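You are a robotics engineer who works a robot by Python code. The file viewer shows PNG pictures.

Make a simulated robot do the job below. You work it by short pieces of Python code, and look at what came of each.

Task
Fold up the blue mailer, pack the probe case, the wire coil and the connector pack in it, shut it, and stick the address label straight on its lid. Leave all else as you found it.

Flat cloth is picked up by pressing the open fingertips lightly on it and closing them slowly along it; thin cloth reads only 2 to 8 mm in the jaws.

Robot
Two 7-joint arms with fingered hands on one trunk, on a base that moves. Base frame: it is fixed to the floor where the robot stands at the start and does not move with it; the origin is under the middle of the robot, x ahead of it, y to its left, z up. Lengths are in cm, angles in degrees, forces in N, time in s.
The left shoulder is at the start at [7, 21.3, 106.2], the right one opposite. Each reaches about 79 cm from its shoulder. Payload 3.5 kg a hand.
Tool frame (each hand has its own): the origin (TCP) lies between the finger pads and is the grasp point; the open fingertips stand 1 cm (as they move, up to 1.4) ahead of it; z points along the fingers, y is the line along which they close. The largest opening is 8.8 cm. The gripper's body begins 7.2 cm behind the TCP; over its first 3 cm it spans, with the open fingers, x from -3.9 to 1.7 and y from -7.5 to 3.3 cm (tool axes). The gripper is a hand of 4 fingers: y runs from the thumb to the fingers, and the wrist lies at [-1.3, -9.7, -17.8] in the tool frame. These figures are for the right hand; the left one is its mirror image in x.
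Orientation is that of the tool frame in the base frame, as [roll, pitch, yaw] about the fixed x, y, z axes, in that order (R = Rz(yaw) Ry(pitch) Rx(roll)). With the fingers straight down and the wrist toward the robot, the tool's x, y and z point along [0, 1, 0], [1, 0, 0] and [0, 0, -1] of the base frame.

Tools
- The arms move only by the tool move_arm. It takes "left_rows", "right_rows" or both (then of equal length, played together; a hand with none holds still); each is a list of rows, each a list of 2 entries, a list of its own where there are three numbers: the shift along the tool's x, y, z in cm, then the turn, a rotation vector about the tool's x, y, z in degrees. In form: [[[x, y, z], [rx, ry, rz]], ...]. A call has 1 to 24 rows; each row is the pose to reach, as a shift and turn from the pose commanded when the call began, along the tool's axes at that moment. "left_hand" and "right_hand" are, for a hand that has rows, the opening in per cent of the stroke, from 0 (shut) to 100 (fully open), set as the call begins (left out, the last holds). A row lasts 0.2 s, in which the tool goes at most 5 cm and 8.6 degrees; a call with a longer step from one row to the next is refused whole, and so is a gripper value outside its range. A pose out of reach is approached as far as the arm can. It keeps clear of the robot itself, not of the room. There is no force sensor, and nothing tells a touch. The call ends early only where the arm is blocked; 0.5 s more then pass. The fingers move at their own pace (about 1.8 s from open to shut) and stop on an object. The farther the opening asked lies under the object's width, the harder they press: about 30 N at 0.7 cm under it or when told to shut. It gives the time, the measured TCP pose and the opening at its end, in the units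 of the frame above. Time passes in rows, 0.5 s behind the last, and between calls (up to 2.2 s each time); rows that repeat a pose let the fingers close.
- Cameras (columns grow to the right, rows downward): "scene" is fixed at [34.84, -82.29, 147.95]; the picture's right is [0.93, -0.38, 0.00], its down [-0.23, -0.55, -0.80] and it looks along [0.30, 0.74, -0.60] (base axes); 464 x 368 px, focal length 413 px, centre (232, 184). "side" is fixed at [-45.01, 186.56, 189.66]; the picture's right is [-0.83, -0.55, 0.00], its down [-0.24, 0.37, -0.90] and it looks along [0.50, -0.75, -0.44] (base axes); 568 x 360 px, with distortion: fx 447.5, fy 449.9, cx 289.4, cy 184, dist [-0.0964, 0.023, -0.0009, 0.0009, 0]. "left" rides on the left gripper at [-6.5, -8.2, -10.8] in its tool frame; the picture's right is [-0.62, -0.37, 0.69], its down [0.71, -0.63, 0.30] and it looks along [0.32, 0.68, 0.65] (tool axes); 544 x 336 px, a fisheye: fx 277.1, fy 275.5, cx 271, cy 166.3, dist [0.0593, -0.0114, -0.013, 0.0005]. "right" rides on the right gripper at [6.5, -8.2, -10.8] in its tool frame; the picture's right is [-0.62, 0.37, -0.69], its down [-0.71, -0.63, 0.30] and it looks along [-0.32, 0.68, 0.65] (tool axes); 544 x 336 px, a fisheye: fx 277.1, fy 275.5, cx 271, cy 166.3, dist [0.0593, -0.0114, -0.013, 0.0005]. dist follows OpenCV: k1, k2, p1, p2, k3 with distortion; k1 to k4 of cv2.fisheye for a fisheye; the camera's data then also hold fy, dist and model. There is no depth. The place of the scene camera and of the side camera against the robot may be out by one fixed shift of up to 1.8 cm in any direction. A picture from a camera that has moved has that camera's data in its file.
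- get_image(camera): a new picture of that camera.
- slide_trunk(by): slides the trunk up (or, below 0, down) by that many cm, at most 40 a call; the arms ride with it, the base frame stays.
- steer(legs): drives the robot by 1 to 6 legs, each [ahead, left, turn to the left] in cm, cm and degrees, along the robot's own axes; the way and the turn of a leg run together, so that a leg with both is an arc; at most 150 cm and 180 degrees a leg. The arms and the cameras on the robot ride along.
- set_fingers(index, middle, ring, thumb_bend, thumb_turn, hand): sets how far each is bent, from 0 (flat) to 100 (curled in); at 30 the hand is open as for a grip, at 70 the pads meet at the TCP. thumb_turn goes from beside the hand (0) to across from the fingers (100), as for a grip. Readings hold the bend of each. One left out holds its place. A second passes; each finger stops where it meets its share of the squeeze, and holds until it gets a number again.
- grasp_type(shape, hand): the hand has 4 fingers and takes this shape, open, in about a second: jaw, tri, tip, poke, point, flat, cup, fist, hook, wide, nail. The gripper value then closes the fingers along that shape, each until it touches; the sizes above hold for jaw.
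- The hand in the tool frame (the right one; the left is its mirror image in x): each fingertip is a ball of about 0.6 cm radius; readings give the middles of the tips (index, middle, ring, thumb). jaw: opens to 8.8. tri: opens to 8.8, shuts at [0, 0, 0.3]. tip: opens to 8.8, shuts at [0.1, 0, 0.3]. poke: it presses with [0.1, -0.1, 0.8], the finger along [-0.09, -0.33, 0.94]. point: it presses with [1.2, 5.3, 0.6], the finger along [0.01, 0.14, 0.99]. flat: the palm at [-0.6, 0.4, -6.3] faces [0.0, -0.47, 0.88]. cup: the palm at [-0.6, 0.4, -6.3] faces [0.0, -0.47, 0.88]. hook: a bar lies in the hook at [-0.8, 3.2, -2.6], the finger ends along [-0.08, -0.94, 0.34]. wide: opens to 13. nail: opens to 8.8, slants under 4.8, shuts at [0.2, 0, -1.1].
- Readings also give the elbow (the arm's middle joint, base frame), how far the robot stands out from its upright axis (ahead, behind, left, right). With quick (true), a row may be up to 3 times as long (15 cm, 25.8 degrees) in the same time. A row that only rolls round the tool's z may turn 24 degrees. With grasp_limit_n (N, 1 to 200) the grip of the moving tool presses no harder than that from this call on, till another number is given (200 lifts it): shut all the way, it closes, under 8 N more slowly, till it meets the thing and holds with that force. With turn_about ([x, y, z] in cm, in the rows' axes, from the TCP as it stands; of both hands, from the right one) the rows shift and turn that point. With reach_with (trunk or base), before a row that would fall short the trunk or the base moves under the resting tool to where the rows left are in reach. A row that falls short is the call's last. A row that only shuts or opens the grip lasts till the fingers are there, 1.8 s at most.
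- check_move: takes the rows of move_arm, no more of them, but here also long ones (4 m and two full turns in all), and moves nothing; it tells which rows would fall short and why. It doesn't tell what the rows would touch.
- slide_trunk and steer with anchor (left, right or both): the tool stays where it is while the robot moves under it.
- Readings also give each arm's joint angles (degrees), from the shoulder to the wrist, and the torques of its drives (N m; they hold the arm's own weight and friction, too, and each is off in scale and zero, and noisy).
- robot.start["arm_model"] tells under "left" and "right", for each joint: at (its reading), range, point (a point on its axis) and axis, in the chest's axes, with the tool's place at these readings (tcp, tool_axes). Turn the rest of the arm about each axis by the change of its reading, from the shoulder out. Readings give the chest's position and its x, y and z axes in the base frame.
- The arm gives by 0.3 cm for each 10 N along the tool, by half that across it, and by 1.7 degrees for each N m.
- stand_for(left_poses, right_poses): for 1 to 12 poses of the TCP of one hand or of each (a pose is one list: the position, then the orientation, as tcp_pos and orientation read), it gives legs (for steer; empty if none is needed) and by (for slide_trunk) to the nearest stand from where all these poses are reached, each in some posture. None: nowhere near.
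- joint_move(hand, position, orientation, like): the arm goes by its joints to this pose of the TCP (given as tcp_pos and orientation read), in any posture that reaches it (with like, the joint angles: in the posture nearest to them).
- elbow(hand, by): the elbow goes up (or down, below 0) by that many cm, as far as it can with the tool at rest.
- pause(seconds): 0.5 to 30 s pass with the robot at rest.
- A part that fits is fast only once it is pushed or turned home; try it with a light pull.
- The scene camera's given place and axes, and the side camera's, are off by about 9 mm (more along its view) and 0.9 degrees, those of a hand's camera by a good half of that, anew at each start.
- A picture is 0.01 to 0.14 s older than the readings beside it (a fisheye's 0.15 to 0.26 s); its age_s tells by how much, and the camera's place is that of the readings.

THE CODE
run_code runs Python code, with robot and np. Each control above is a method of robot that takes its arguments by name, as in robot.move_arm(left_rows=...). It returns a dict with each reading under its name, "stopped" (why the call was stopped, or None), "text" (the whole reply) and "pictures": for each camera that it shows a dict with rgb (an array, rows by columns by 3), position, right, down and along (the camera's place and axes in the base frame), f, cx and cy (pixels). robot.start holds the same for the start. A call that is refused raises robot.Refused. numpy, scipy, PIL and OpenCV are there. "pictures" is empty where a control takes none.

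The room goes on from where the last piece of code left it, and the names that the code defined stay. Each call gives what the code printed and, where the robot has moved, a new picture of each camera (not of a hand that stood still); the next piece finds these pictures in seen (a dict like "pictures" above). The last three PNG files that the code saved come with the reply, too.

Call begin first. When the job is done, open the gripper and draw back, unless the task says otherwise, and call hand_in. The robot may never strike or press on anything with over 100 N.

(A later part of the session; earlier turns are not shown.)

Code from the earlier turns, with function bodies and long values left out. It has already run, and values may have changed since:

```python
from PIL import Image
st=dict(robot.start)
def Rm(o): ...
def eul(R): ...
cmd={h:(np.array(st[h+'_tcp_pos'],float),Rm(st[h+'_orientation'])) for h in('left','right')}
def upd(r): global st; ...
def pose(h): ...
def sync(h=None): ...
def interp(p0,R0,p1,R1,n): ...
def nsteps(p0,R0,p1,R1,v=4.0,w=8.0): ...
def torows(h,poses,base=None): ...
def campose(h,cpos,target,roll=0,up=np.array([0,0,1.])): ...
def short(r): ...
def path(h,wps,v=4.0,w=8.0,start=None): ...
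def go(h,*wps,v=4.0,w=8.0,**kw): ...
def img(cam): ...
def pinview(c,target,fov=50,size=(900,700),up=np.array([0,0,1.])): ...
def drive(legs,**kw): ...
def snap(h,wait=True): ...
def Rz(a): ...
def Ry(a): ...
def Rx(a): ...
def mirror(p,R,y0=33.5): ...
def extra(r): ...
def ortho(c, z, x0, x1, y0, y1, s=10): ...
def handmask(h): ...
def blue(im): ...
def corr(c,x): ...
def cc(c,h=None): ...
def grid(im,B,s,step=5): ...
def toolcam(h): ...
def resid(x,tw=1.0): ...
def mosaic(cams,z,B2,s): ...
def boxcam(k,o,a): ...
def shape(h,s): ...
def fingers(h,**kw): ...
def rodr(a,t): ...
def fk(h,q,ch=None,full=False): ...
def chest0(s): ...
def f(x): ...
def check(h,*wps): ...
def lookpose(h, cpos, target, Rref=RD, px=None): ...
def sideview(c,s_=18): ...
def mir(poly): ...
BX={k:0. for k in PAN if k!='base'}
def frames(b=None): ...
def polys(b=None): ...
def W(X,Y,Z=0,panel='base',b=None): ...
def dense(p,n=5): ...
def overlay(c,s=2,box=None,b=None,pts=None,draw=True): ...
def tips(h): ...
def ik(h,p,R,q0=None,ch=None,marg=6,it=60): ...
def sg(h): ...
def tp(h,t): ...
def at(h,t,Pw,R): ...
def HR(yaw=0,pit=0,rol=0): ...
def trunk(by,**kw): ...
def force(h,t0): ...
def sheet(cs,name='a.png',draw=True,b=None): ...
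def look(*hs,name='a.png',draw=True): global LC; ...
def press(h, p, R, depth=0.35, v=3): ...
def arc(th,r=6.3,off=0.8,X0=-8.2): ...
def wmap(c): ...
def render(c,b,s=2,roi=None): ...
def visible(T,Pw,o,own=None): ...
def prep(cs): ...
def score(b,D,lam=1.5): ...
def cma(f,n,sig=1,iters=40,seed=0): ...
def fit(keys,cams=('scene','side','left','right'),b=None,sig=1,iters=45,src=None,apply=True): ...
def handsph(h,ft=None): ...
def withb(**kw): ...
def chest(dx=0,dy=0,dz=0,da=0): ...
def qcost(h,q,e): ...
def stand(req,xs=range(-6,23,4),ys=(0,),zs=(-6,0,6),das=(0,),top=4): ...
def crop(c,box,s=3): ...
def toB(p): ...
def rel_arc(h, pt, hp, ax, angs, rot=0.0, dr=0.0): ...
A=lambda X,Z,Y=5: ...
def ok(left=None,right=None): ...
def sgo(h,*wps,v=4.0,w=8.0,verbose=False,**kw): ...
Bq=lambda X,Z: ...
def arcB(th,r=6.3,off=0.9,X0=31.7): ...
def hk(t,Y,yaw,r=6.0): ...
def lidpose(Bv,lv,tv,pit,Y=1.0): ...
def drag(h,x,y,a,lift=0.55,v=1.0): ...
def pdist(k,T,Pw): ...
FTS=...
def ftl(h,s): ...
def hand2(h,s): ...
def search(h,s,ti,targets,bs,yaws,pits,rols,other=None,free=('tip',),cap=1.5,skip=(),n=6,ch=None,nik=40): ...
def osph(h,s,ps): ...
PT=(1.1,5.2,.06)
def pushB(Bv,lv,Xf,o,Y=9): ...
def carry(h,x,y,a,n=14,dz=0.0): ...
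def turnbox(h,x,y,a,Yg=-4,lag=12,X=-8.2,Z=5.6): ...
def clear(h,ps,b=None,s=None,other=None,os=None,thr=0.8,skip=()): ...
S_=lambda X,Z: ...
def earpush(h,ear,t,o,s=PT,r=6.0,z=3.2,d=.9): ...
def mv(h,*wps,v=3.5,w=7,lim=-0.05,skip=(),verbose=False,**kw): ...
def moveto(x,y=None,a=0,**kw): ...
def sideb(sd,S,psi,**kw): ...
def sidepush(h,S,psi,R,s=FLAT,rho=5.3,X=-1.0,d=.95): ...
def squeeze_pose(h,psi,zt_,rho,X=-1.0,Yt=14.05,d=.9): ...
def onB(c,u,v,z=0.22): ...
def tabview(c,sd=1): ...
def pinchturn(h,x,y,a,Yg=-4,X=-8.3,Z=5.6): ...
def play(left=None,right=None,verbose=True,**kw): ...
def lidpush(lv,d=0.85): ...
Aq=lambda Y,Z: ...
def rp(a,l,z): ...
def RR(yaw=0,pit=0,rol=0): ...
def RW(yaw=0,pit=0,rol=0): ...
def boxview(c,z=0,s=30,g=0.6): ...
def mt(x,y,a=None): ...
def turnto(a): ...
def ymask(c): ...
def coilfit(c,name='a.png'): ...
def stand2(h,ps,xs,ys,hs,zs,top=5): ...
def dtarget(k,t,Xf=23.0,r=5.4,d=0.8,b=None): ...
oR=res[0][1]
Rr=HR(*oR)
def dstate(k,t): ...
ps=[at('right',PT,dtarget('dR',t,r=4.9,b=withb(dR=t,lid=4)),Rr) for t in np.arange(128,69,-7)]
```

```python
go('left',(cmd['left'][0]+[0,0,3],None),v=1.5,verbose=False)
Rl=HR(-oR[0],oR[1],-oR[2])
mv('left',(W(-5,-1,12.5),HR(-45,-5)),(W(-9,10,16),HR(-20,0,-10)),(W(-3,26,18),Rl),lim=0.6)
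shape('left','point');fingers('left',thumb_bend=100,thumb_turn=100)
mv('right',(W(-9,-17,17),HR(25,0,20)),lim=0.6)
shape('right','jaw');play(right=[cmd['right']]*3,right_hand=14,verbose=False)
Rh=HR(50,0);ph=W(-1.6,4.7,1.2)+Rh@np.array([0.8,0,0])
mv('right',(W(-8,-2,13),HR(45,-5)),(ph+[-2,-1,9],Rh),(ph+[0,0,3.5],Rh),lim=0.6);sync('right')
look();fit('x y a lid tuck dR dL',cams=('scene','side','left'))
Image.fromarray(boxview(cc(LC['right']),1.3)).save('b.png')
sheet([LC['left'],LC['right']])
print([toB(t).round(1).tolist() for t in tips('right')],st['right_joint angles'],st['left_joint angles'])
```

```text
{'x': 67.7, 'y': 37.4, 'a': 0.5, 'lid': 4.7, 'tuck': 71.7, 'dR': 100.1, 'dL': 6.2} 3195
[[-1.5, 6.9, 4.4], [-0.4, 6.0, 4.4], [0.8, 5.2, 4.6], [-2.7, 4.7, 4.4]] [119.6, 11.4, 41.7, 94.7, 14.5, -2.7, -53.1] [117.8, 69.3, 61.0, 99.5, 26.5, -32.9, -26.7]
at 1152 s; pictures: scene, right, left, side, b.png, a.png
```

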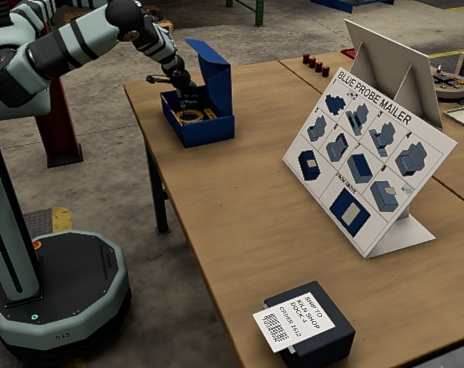

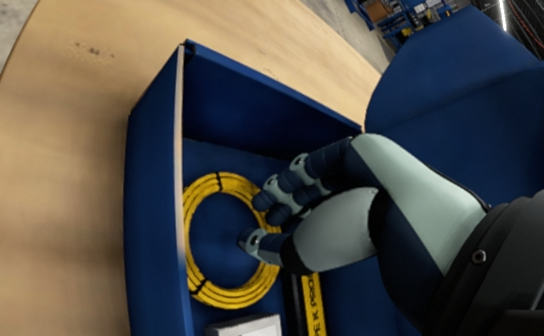

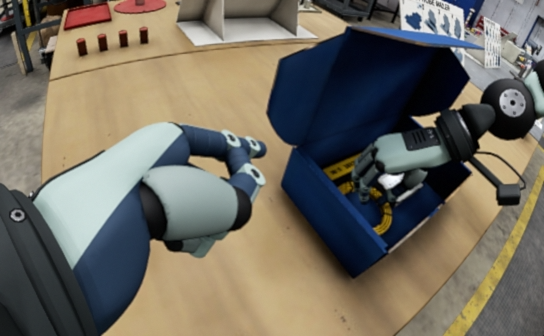

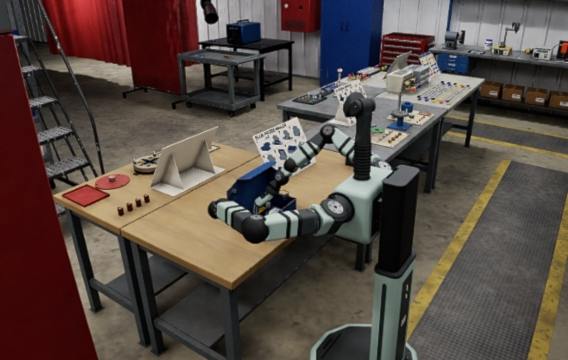

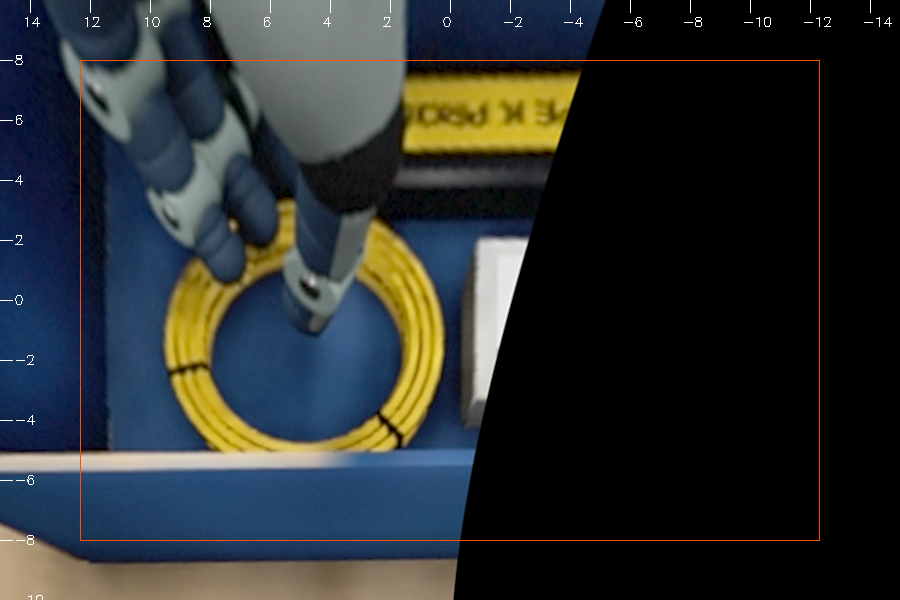

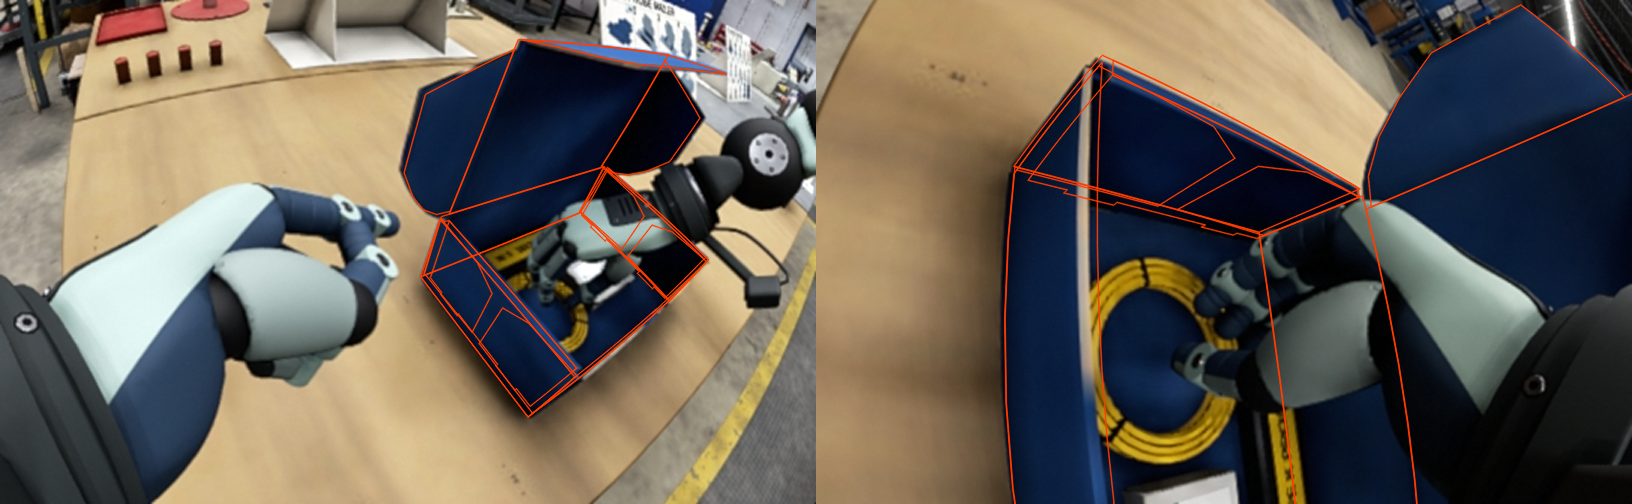

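```python
BX.update(a=1.2,dR=94,dL=0,lid=5)
ph=pose('right')[0]+[-0.35,-0.7,0];ph[2]=W(0,0,1.2)[2]
go('right',(ph+[0,0,1.5],Rh),v=1,verbose=False);sync('right')
print([toB(t).round(1).tolist() for t in tips('right')])
press('right',ph,Rh,0.75)
Rl=HR(-oR[0],oR[1],-oR[2])
def dstate(k,t): return withb(**{k:t,'lid':float(np.interp(t,[0,15,50,90,135],[5,11,13,10,5]))})
mv('left',at('left',PT,W(23,22,-2.2,'dL'),Rl),at('left',PT,W(23,17.2,-2.0,'dL'),Rl),v=2.5,lim=0.3);sync('left')
ps=[at('left',PT,dtarget('dL',t,r=5.2),Rl) for t in np.arange(2,51,4)]
ok(left=ps);play(left=path('left',ps[:1],0.8)+ps)
look();fit('x y a lid',cams=('scene','side','left'),b=withb(dL=42,lid=18),sig=1)
sheet([LC['left'],LC['right']])
```

```text
[[-1.7, 6.0, 2.3], [-0.6, 5.1, 2.3], [0.6, 4.3, 2.5], [-2.9, 3.8, 2.3]]
press right [0.09 0.24 0.84] tips z [81.11 81.09 81.28 81.08] F [-1.1  -0.33 15.07]
t=1161.3 stop=None
 left: [66.18 55.4  93.93] [-166.2   55.2   90.3] w=2.17 err=[ 0.15  0.26 -0.06] rot=[-0.02 -0.18  0.69]
 right: [65.53 42.61 81.33] [179.8  -0.1 141.9] w=1.5 err=[0.07 0.28 0.8 ] rot=[ 0.22 -0.05  0.23]
{'x': 67.5, 'y': 37.3, 'a': 0.6, 'lid': 16.3} 3204
at 1162 s; pictures: scene, right, left, side, a.png
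```

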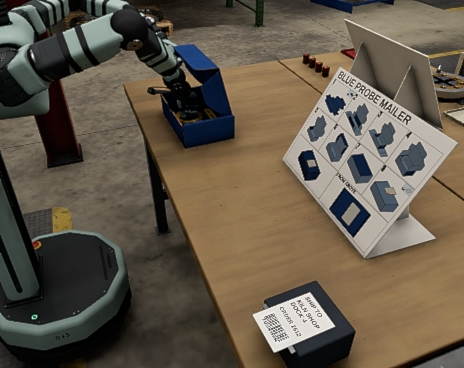

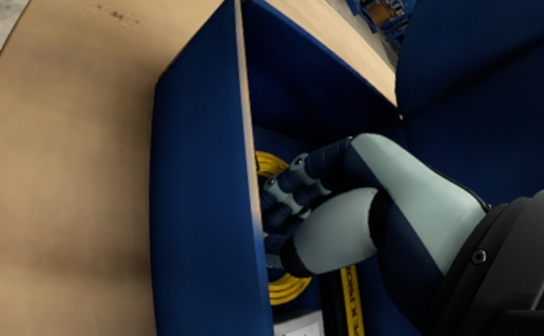

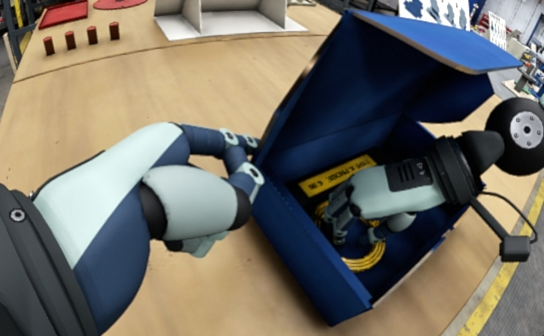

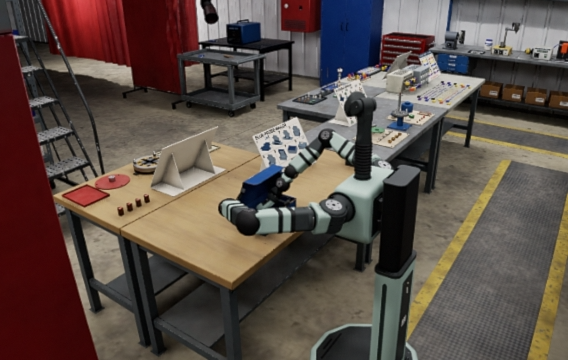

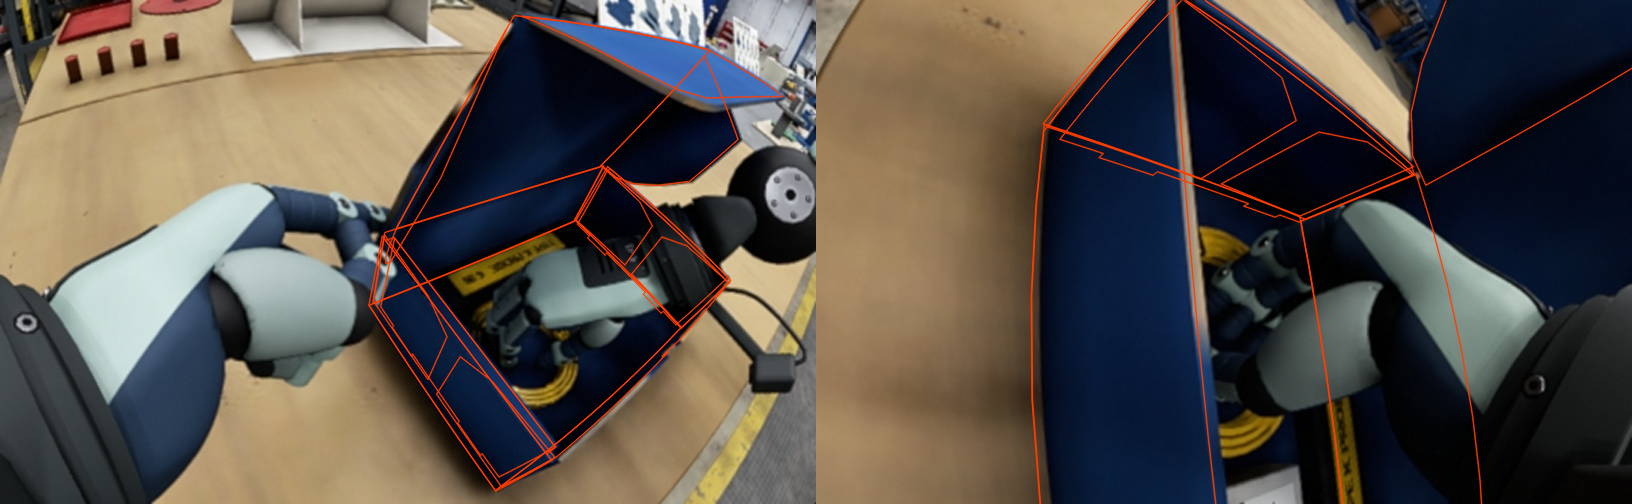

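```python
BX.update(a=0.9)
ps=[at('left',PT,dtarget('dL',t,r=float(np.interp(t,[50,90],[5.2,4.9]))),Rl) for t in np.arange(54,136,4)]
ok(left=ps);play(left=ps)
look();fit('lid dL',cams=('scene','side','right','left'),b=withb(dL=135,lid=5),sig=1.0)
sheet([LC['left'],LC['right']],'b.png')
ps=[at('left',PT,dtarget('dL',t,r=4.9,b=withb(dL=t,lid=5)),Rl) for t in np.arange(128,69,-7)]
play(left=ps,verbose=False)
sgo('left',(cmd['left'][0]+[-3,6,2],None),v=2.5)
look();fit('x y a lid tuck dL dR',cams=('scene','side','right','left'),b=withb(dL=94,lid=5),sig=1.0)
sheet([LC['left'],LC['right']])
```

```text
t=1166.5 stop=None
 left: [66.41 48.15 94.4 ] [-166.    55.    90.5] w=2.09 err=[ 0.15 -0.04 -0.15] rot=[ 0.18 -0.06  0.73]
 right: [65.58 42.55 81.33] [179.7   0.2 141.9] w=1.33 err=[0.12 0.22 0.8 ] rot=[ 0.11 -0.34  0.23]
{'lid': 2.5, 'dL': 133.4} 6334
{'x': 67.8, 'y': 37.3, 'a': -0.7, 'lid': 5.7, 'tuck': 67.8, 'dL': 92.7, 'dR': 99.1} 7631
at 1172 s; pictures: scene, right, left, side, b.png, a.png
```

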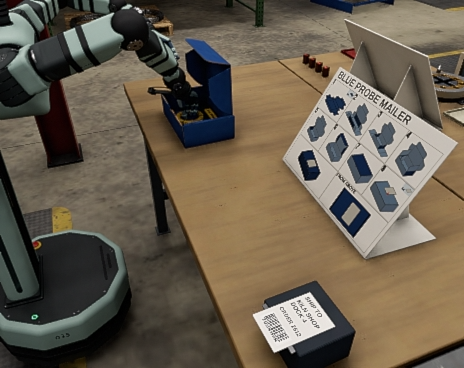

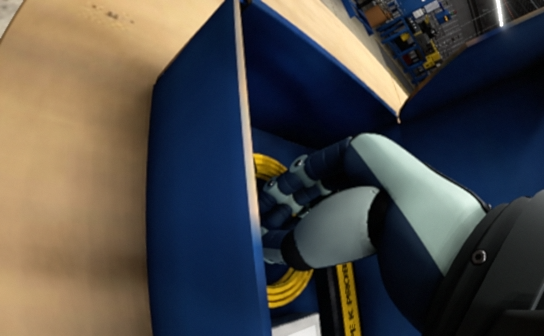

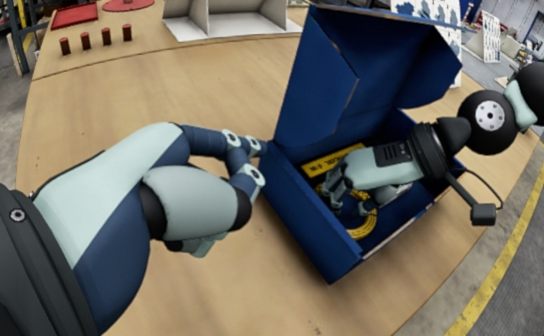

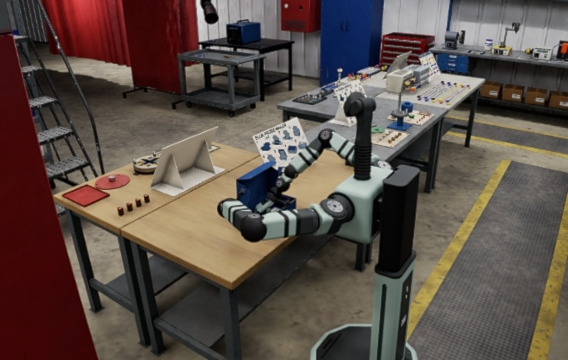

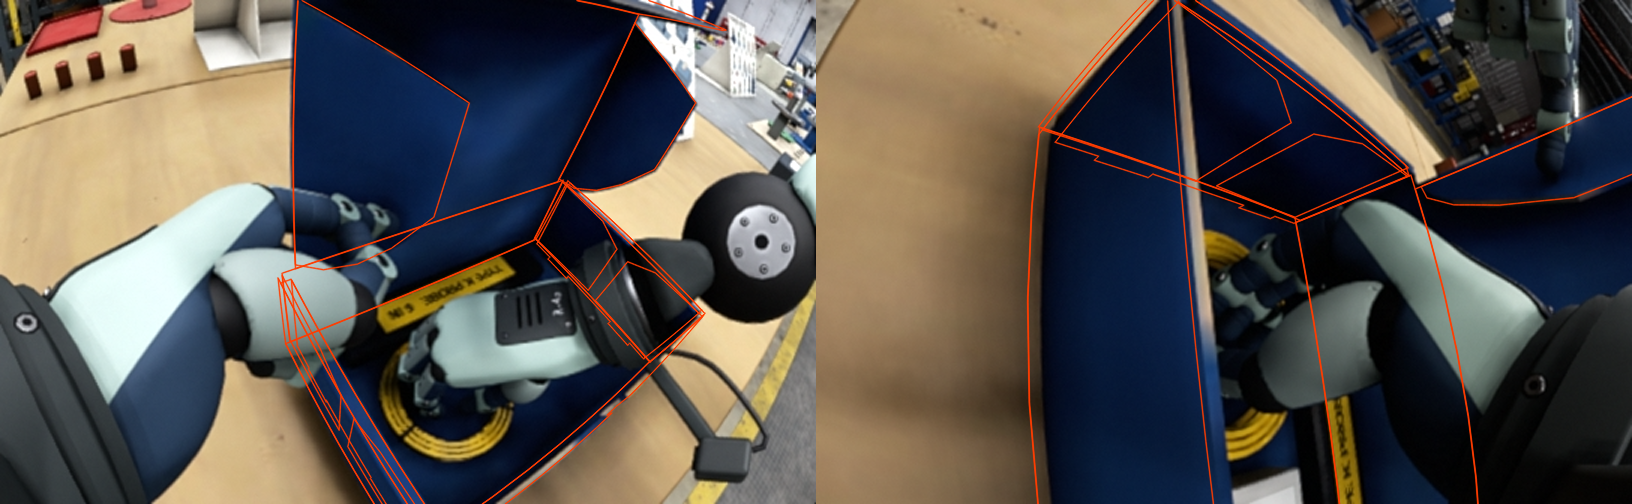

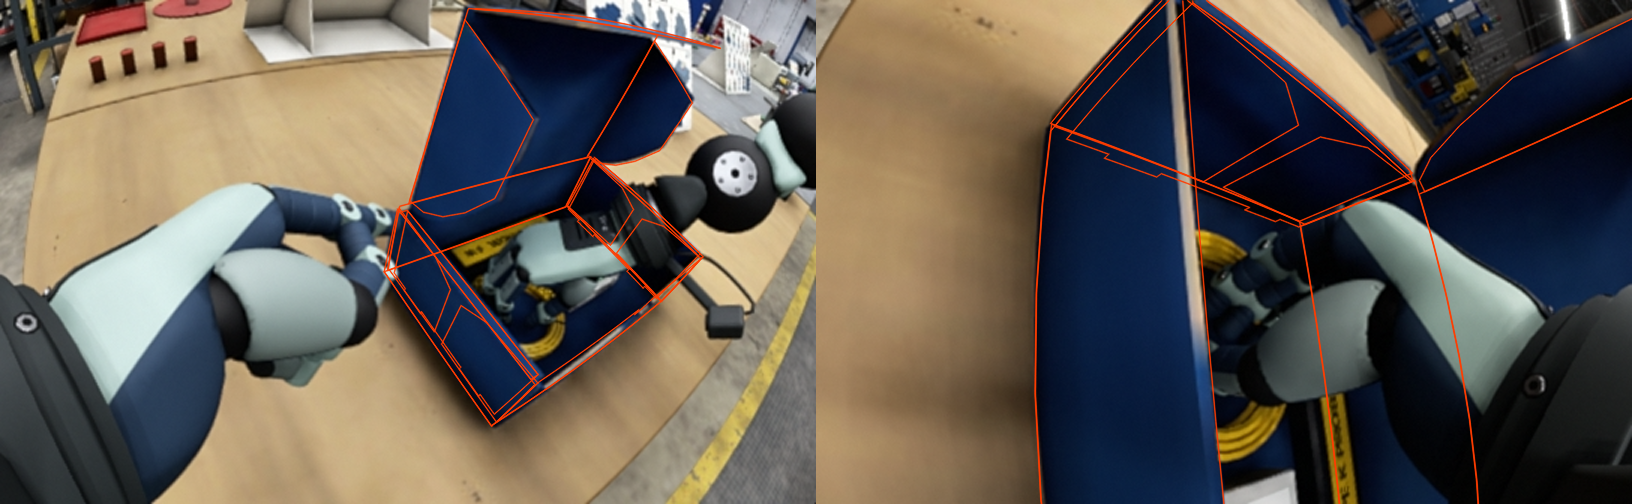

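```python
go('right',(cmd['right'][0]+[0,0,3.5],None),v=1.2,verbose=False)
mv('right',(ph+[-2.5,-1,9.5],Rh),(W(-10,-2,13),HR(35,-12)),(W(-14,-4,13),HR(10,-20)),lim=0.5)
look();fit('x y a lid tuck dL dR F',cams=('scene','side','right','left'),sig=1.0)
sheet([LC['left'],LC['right']])
def ltarget(f,Y=8.5,d=0.8): return W(float(np.interp(f,[5,45,90],[30.2,27.8,27.5])),Y,-d,'lid',withb(lid=f))
FS=[6,25,45,60,75]
res=search('left','point',0,[ltarget(f) for f in FS],[withb(lid=f) for f in FS],range(-60,16,12),range(-24,33,12),range(-72,-20,12),n=5,nik=25)
```

```text
retry ['row 11 (row 11: the arm is stretched; short by 0.9 cm and 0.0 degrees)']
STOPPED None {'right hand out of reach, approached as far as the arm can': 'row 1 (row 1: the arm is stretched; short by 1.8 cm and 0.0 degrees)'}
t=1176.9 stop=None
 left: [62.79 59.16 96.46] [-166.    55.1   90.1] w=2.12 err=[-0.07 -0.12 -0.08] rot=[ 0.08 -0.06  0.33]
 right: [54.47 33.65 93.03] [162.6   0.8  99.1] w=1.4 err=[0. 0. 0.] rot=[0. 0. 0.]
Traceback (most recent call last):
  File "code168", line 2, in <module>
    mv('right',(ph+[-2.5,-1,9.5],Rh),(W(-10,-2,13),HR(35,-12)),(W(-14,-4,13),HR(10,-20)),lim=0.5)
    ~~^^^^^^^^^^^^^^^^^^^^^^^^^^^^^^^^^^^^^^^^^^^^^^^^^^^^^^^^^^^^^^^^^^^^^^^^^^^^^^^^^^^^^^^^^^^
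  File "code84", line 9, in mv
    ok(**{h:ps});return play(**{h:ps},verbose=verbose,**kw)
                        ~~~~^^^^^^^^^^^^^^^^^^^^^^^^^^^^^^^
  File "code100", line 17, in play
    print('STOPPED',r['stopped'],ex);print(short(r));raise RuntimeError('move ended early')
                                                     ^^^^^^^^^^^^^^^^^^^^^^^^^^^^^^^^^^^^^^
RuntimeError: move ended early
at 1177 s; pictures: scene, right, side
```

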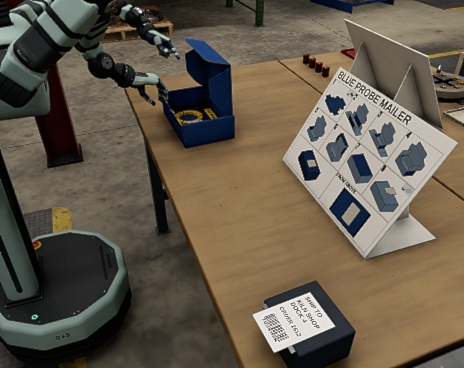

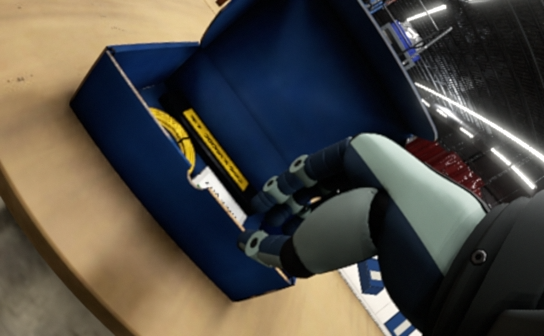

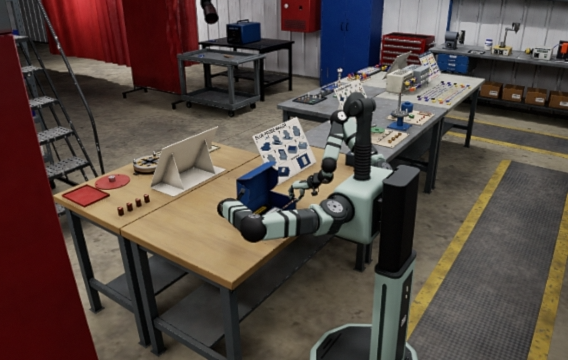

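```python
print(st['right_joint angles'],st['chest position'])
look();fit('x y a lid tuck dL dR F',cams=('scene','side','right','left'),sig=1.0)
sheet([LC['left'],LC['right']])
def ltarget(f,Y=8.5,d=0.8): return W(float(np.interp(f,[5,45,90],[30.2,27.8,27.5])),Y,-d,'lid',withb(lid=f))
FS=[6,25,45,60,75]
res=search('left','point',0,[ltarget(f) for f in FS],[withb(lid=f) for f in FS],range(-60,16,12),range(-24,33,12),range(-72,-20,12),n=5,nik=25)
```

```text
[134.8, 14.6, 57.4, 145.8, 71.5, 39.8, 30.4] [12.31, 42.51, 109.82]
{'x': 67.9, 'y': 37.3, 'a': 0.6, 'lid': 5.9, 'tuck': 68.2, 'dL': 93.8, 'dR': 105.1, 'F': 88.4} 6693
point (1.56, (-24, 24, -24), -0.39, 4.0, [140, 12, 23, 97, 2, -35, -4])
point (2.05, (-36, 12, -24), -0.65, 1.0, [138, 18, 22, 100, -3, -28, -21])
point (2.32, (-36, 12, -48), -0.66, 3.5, [122, 35, 37, 94, -1, -38, -20])
point (2.34, (-36, 12, -36), -0.7, 2.4, [132, 24, 23, 97, -9, -33, -18])
point (2.4, (-48, 0, -24), -0.75, 1.5, [134, 22, 18, 98, -17, -27, -36])
at 1177 s; pictures: scene, side, a.png
```

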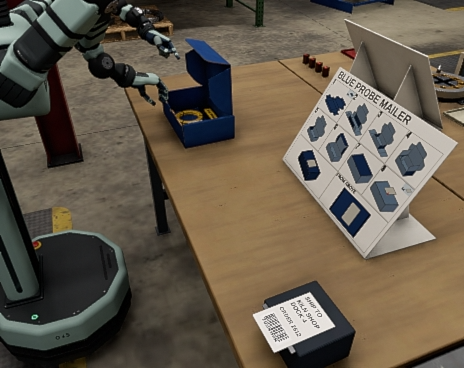

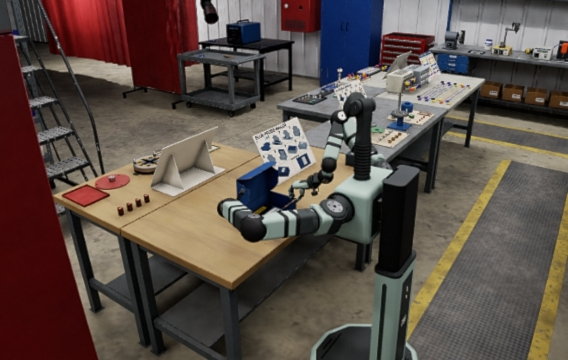

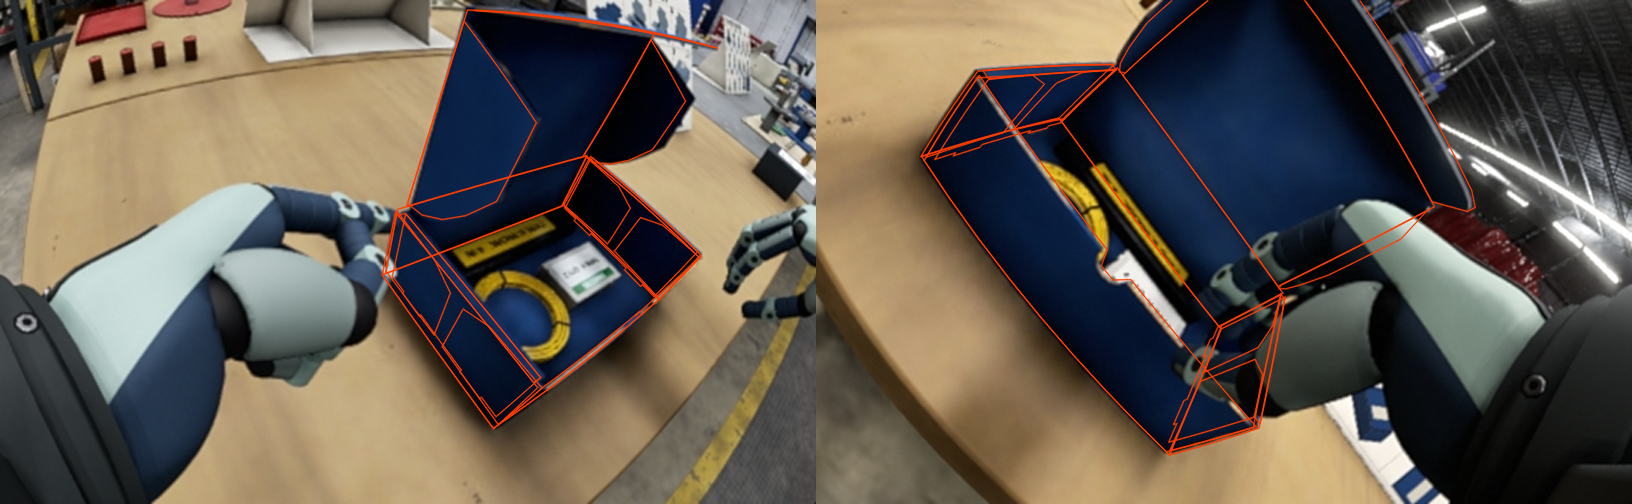

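```python
BX.update(dR=97,dL=94,a=0.8)
sgo('right',(W(-13,-2,10),HR(10,-22)))
drive([[5,0,-25]],anchor='both')
print(st['right_joint angles'],st['left_joint angles'])
def ltarget(f,Y=10.0,d=0.8): return W(float(np.interp(f,[5,45,90],[30.2,28,27.5])),Y,-d,'lid',withb(lid=f))
FS=[6,25,45,60,75]
res=search('left','point',0,[ltarget(f) for f in FS],[withb(lid=f) for f in FS],range(-84,16,12),range(-12,49,12),range(-72,1,12),n=6,nik=25)
```

```text
STOPPED None {'right hand out of reach, approached as far as the arm can': 'row 1 (row 1: the arm is stretched; short by 1.3 cm and 0.0 degrees)'}
t=1178.2 stop=None
 left: [62.95 59.26 96.33] [-165.9   55.    90.3] w=2.12 err=[ 0.09 -0.02 -0.21] rot=[ 0.18 -0.    0.45]
 right: [54.63 34.91 90.05] [156.1  -0.4 101.5] w=1.4 err=[0. 0. 0.] rot=[0. 0. 0.]
Traceback (most recent call last):
  File "code170", line 2, in <module>
    sgo('right',(W(-13,-2,10),HR(10,-22)))
    ~~~^^^^^^^^^^^^^^^^^^^^^^^^^^^^^^^^^^^
  File "code45", line 9, in sgo
    ps=path(h,wps,v,w);ok(**{h:ps});return play(**{h:ps},verbose=verbose,**kw)
                                           ~~~~^^^^^^^^^^^^^^^^^^^^^^^^^^^^^^^
  File "code100", line 17, in play
    print('STOPPED',r['stopped'],ex);print(short(r));raise RuntimeError('move ended early')
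                                                     ^^^^^^^^^^^^^^^^^^^^^^^^^^^^^^^^^^^^^^
RuntimeError: move ended early
at 1178 s; pictures: scene, right, side
```

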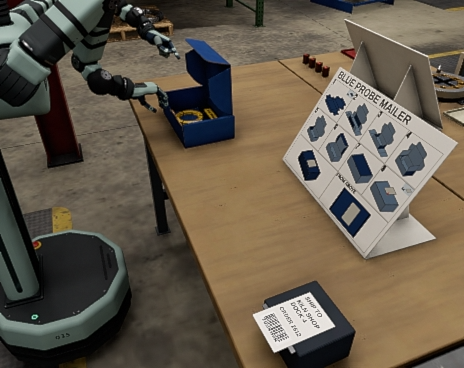

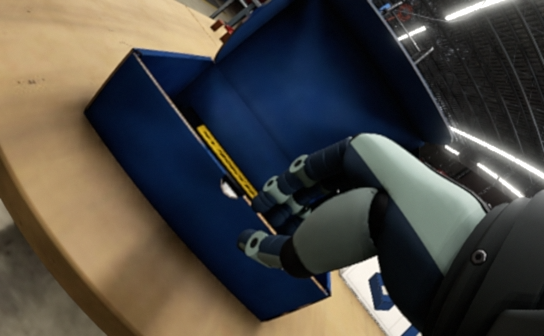

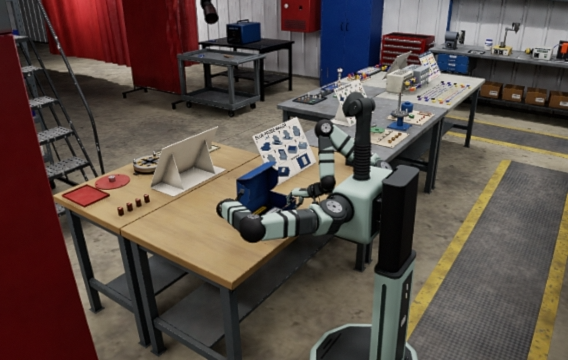

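```python
print(st['right_joint angles'])
drive([[2,1,-25]],anchor='left')
print(st['right_joint angles'],st['left_joint angles'])
def ltarget(f,Y=10.0,d=0.8): return W(float(np.interp(f,[5,45,90],[30.2,28,27.5])),Y,-d,'lid',withb(lid=f))
FS=[6,25,45,60,75]
res=search('left','point',0,[ltarget(f) for f in FS],[withb(lid=f) for f in FS],range(-84,16,12),range(-12,49,12),range(-72,1,12),n=6,nik=25)
```

```text
[130.2, -4.7, 45.9, 145.6, 79.7, 56.1, 57.1]
t=1182.2 stop=None
 left: [63.3  58.34 96.32] [-166.2   54.8   89.1] w=2.12 err=[0. 0. 0.] rot=[0. 0. 0.]
 right: [49.02 16.05 90.14] [156.2  -0.4  75.5] w=1.4 err=[0. 0. 0.] rot=[0. 0. 0.] [10.25, 42.79, -26.0]
[130.4, -5.1, 46.2, 145.5, 79.7, 55.5, 57.3] [124.6, 117.0, 77.2, 119.2, 59.7, -24.3, -38.1]
point (-0.29, (-48, 0, -72), 0.35, 0.1, [146, 75, -11, 98, -32, -58, -22])
point (-0.24, (-24, 48, 0), 0.66, 0.6, [153, 14, 0, 104, 22, -55, -20])
point (-0.24, (-36, 48, 0), 0.57, 0.6, [152, 10, -3, 103, 18, -55, -30])
point (-0.24, (-48, 48, 0), 0.46, 0.6, [152, 6, -5, 103, 14, -55, -39])
point (-0.24, (-72, 36, -12), 0.34, 0.6, [153, 12, -13, 104, -4, -53, -52])
point (-0.24, (-60, 48, 0), 0.31, 0.6, [151, 2, -8, 103, 9, -54, -48])
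at 1182 s; pictures: scene, right, left, side
```

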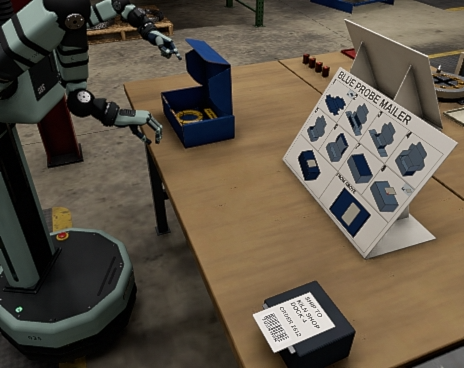

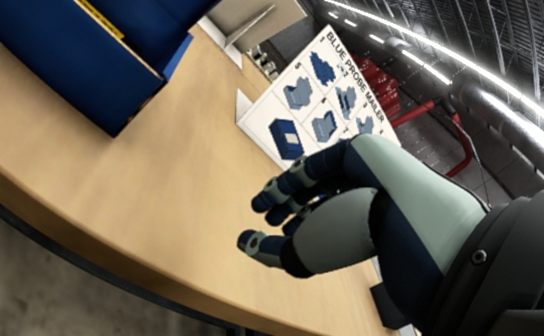

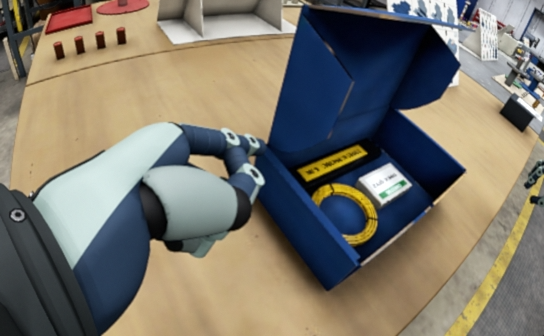

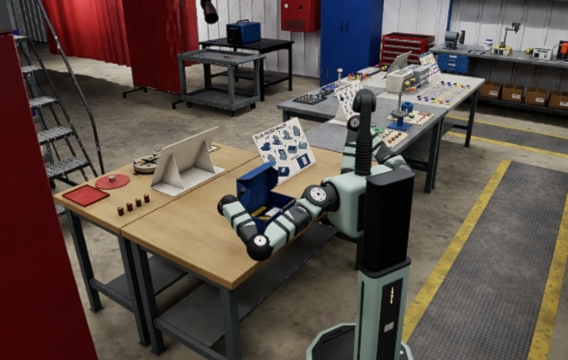

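```python
print(st['left_elbow'],st['right_elbow'])
res2=search('right','shut',0,[W(-9.2,5,6.2)]*2,[withb(lid=5),withb(lid=48)],range(0,61,15),range(-60,-14,10),range(-30,31,15),n=5,nik=25)
Rl=HR(-44,4,-66)
ps=[at('left',PT,ltarget(f),Rl) for f in FS]
print(clear('left',ps,[withb(lid=f) for f in FS],None,thr=1.2))
# backstop pose behind the box for later
res3=search('left','point',0,[W(9.3,7,5.5)]*2,[withb(lid=45),withb(lid=90)],range(-84,16,12),range(-12,49,12),range(-72,1,12),n=5,nik=25)
```

```text
[30.56, 87.62, 103.06] [30.72, 14.48, 126.9]
shut (0.41, (15, -40, -30), 0.09, 6.8, [71, -16, 79, 100, 51, 105, -58])
shut (0.51, (0, -40, -15), 0.07, 7.1, [67, -15, 84, 99, 50, 107, -53])
shut (0.72, (0, -50, 0), -0.02, 6.6, [82, -16, 67, 104, 57, 101, -15])
shut (0.78, (0, -40, 0), -0.15, 3.3, [78, -11, 78, 107, 57, 93, -28])
shut (1.05, (15, -30, -30), -0.11, 7.2, [64, -15, 91, 100, 54, 102, -73])
lid/tip0:-0.0@4 lid/f0:0.6@4 lid/tip3:1.0@0 dL/tip3:1.0@0 tuck/tip0:1.2@0
point (-0.3, (0, 48, 0), 0.18, 0.0, [126, 16, 3, 69, 20, -64, -1])
point (-0.29, (-12, 48, 0), 0.19, 0.1, [125, 14, 1, 67, 18, -66, -11])
point (-0.29, (-48, 36, -24), 0.13, 0.1, [125, 27, 2, 67, -1, -63, -27])
point (-0.28, (-24, 48, -12), 0.3, 0.2, [124, 19, 2, 65, 11, -68, -13])
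point (-0.28, (-24, 48, 0), 0.14, 0.2, [124, 11, -2, 65, 15, -66, -21])
at 1182 s; pictures: none, as the robot has not moved
```

```python
FTS['j60']=[[0.5,3.2,0.3],[-0.9,3.25,0.35],[-2.3,3.25,0],[0,-3.3,0.3]]
Rb=HR(8,-22);pb=W(-9.15,4.0,6.3)-Rb@np.array([-0.9,3.25,.35])
print(clear('right',(pb,Rb),withb(lid=40),'j60',thr=1.5))
mv('right',(W(-15,-6,9),HR(8,-18)),(pb+[-2,0,1],Rb),right_hand=60,lim=0.5);sync('right')
mv('right',(pb,Rb),v=1,lim=-0.1)
print([toB(t).round(1).tolist() for t in tips('right')],st['right_joint angles'])
mv('left',at('left',PT,W(30.2,19,-2.5,'lid'),Rl),at('left',PT,W(30.2,10,-2.2,'lid'),Rl),v=3,lim=0.3);sync('left')
print(st['left_elbow'],st['left_joint angles'])
look();sheet([LC['left'],LC['scene']])
```

```text
F/f2:-0.2@0 F/f1:-0.1@0 F/tip1:-0.1@0 F/tip2:-0.1@0 F/tip0:0.2@0 F/f0:0.3@0
Traceback (most recent call last):
  File "code173", line 5, in <module>
    mv('right',(pb,Rb),v=1,lim=-0.1)
    ~~^^^^^^^^^^^^^^^^^^^^^^^^^^^^^^
  File "code84", line 8, in mv
    if c!='clear': raise RuntimeError('CLEARANCE '+c)
                   ^^^^^^^^^^^^^^^^^^^^^^^^^^^^^^^^^^
RuntimeError: CLEARANCE F/f2:-0.2@0 F/tip2:-0.2@0
at 1185 s; pictures: scene, right, side
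```

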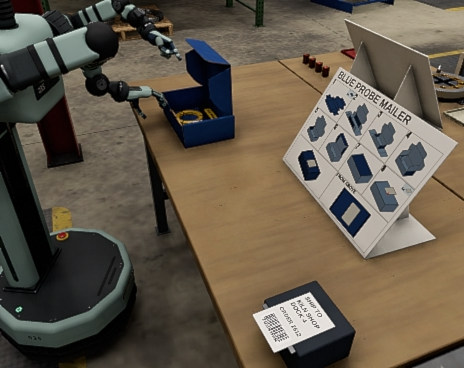

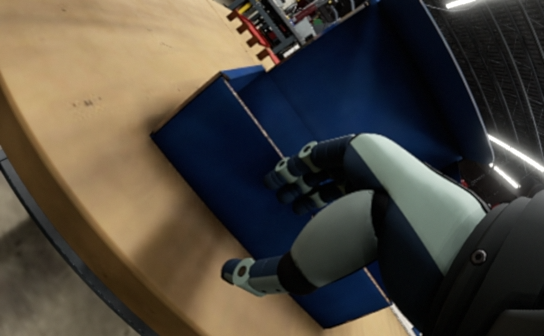

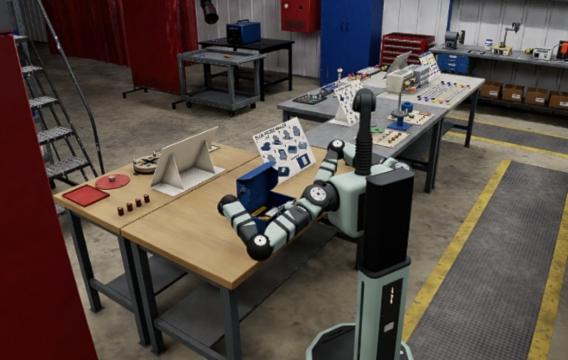

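```python
pb=pb+[-0.3,0,0]
mv('right',(pb,Rb),v=1,lim=-0.1)
print([toB(t).round(1).tolist() for t in tips('right')],st['right_joint angles'])
mv('left',at('left',PT,W(30.2,19,-2.5,'lid'),Rl),at('left',PT,W(30.2,10,-2.2,'lid'),Rl),v=3,lim=0.3);sync('left')
print(st['left_elbow'],st['left_joint angles'])
look();sheet([LC['left'],LC['scene']])
```

```text
[[-9.7, 5.3, 6.3], [-9.6, 4.0, 6.4], [-9.4, 2.5, 6.5], [-15.7, 3.9, 3.9]] [106.4, -19.2, 70.1, 111.6, 68.9, 55.2, 8.0]
[47.4, 79.22, 114.1] [122.8, 72.3, 52.1, 71.6, 29.1, -70.0, -40.6]
at 1190 s; pictures: scene, right, left, side, a.png
```

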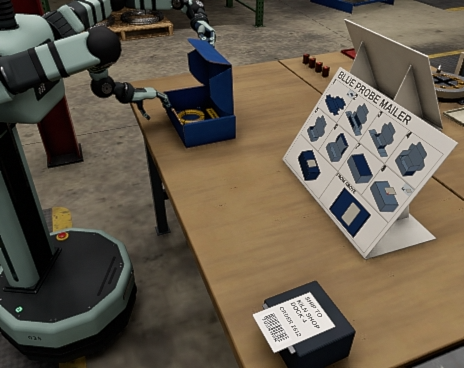

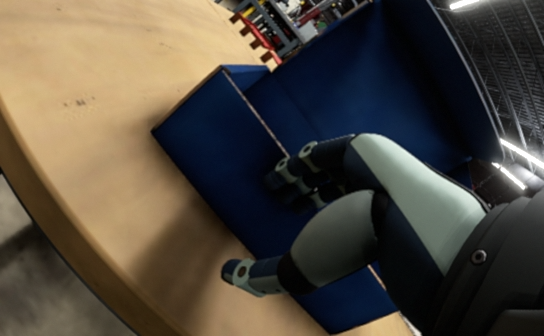

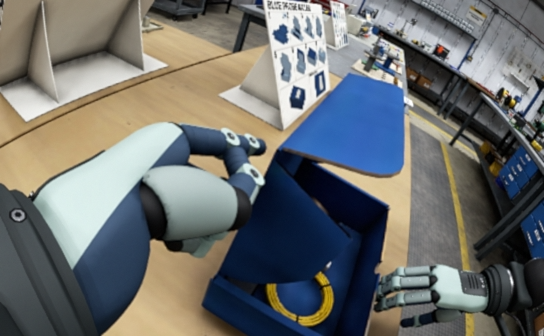

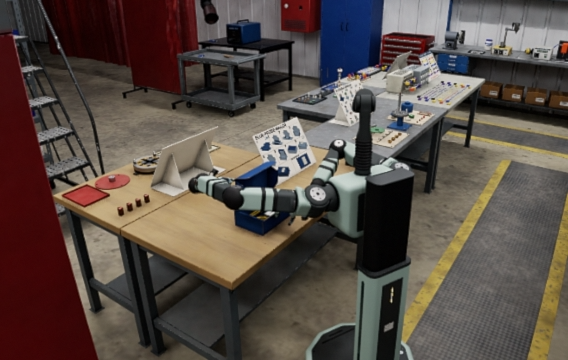

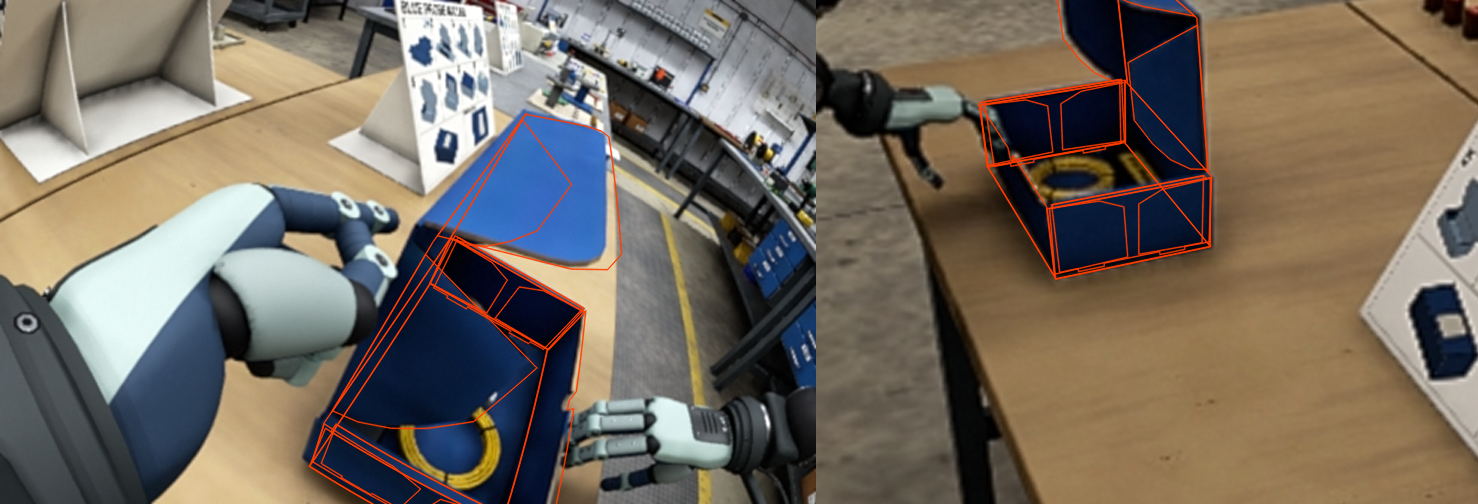

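```python
fit('x y a B lid tuck dL',sig=0.7)
print([toB(t).round(1).tolist() for t in tips('left')])
ps=[at('left',PT,ltarget(f),Rl) for f in np.arange(BX['lid']+1,41,2.5)]
ok(left=ps);play(left=path('left',ps[:1],0.8)+ps)
look();fit('x y a B lid tuck',b=withb(lid=40),sig=0.7)
sheet([LC['left'],LC['right']])
```

```text
{'x': 68.5, 'y': 37.2, 'a': -0.4, 'B': 93.0, 'lid': -1.7, 'tuck': 72.3, 'dL': 92.0} 5210
[[9.0, 10.5, 22.1], [8.3, 18.3, 22.8], [8.7, 19.2, 21.8], [9.0, 14.0, 23.2]]
t=1194.5 stop=None
 left: [65.03 50.96 97.02] [-172.1   65.7   54.2] w=2.16 err=[-0.03 -0.23  0.11] rot=[-0.45 -0.62  0.19]
 right: [55.19 41.57 85.68] [157.9  -0.2  98.9] w=5.26 err=[0.   0.01 0.19] rot=[ 0.21 -0.07  0.1 ]
{'x': 68.6, 'y': 37.3, 'a': -0.1, 'B': 94.5, 'lid': 34.8, 'tuck': 74.5} 6287
at 1195 s; pictures: scene, left, side, a.png
```

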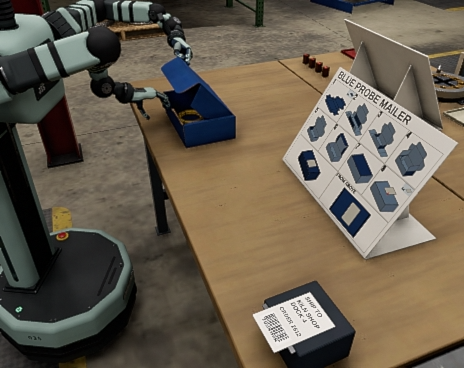

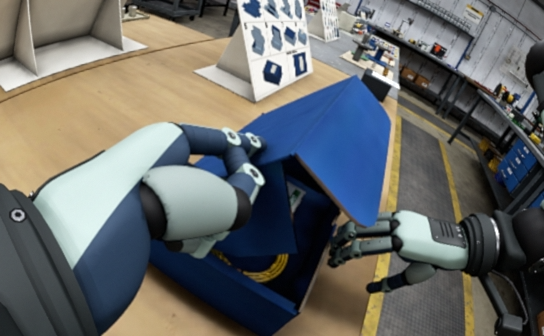

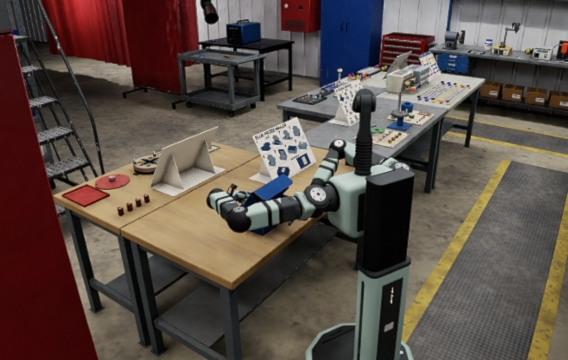

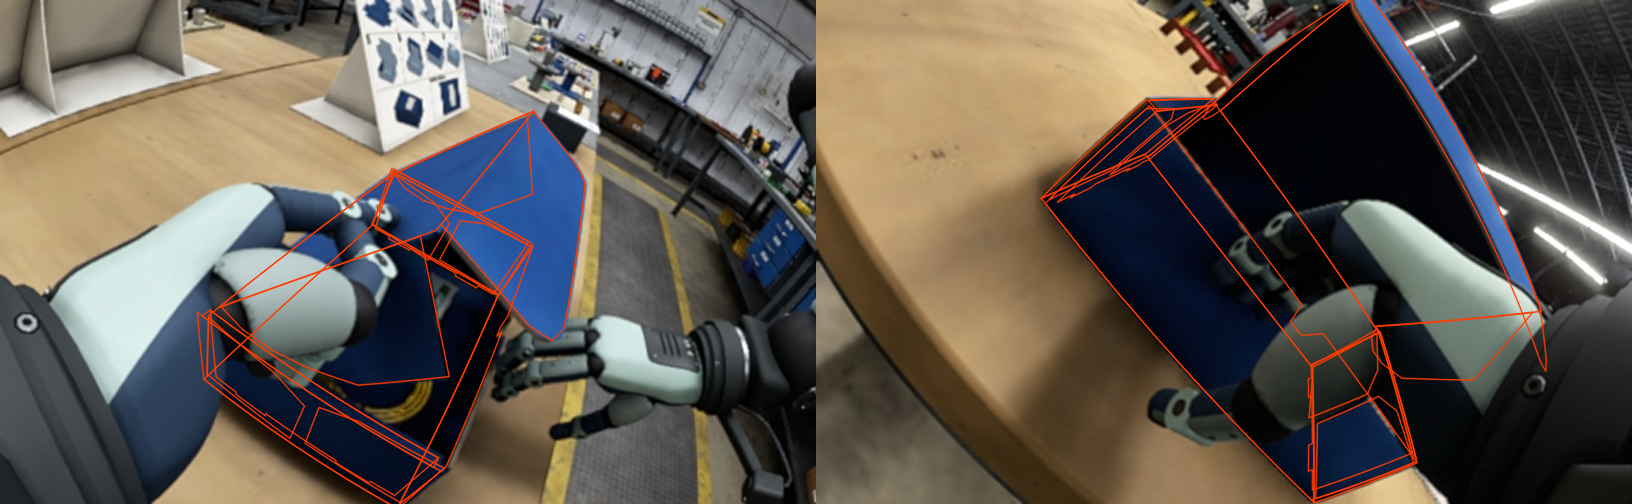

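```python
BX.update(B=90,lid=39,x=68.2)
fit('x y a lid tuck',cams=('scene','side','left'),sig=0.7)
sgo('right',(pb+[-4,-3,-0.5],Rb),(W(-17,-10,7.5),HR(8,-15)),v=2.5)
sync('left')
ps=[at('left',PT,ltarget(f,Y=9.8),Rl) for f in np.arange(BX['lid']+1,69,2.5)]
ok(left=ps);play(left=path('left',ps[:1],0.8)+ps)
look();fit('x y a lid tuck',b=withb(lid=68),sig=0.7)
sheet([LC['left'],LC['right']]);print(st['left_elbow'])
```

```text
{'x': 68.3, 'y': 37.3, 'a': -0.7, 'lid': 40.4, 'tuck': 71.3} 5478
t=1200.9 stop=None
 left: [62.2  50.92 92.22] [-170.5   65.7   55.6] w=2.15 err=[-0.04 -0.14  0.02] rot=[-0.07 -0.08  0.13]
 right: [51.09 27.48 87.65] [164.4  -0.6  97.6] w=5.24 err=[-0.05  0.    0.07] rot=[ 0.67 -0.52  0.29]
{'x': 68.0, 'y': 37.5, 'a': 0.6, 'lid': 65.7, 'tuck': 71.1} 9612
[39.86, 85.17, 108.04]
at 1201 s; pictures: scene, right, left, side, a.png
```

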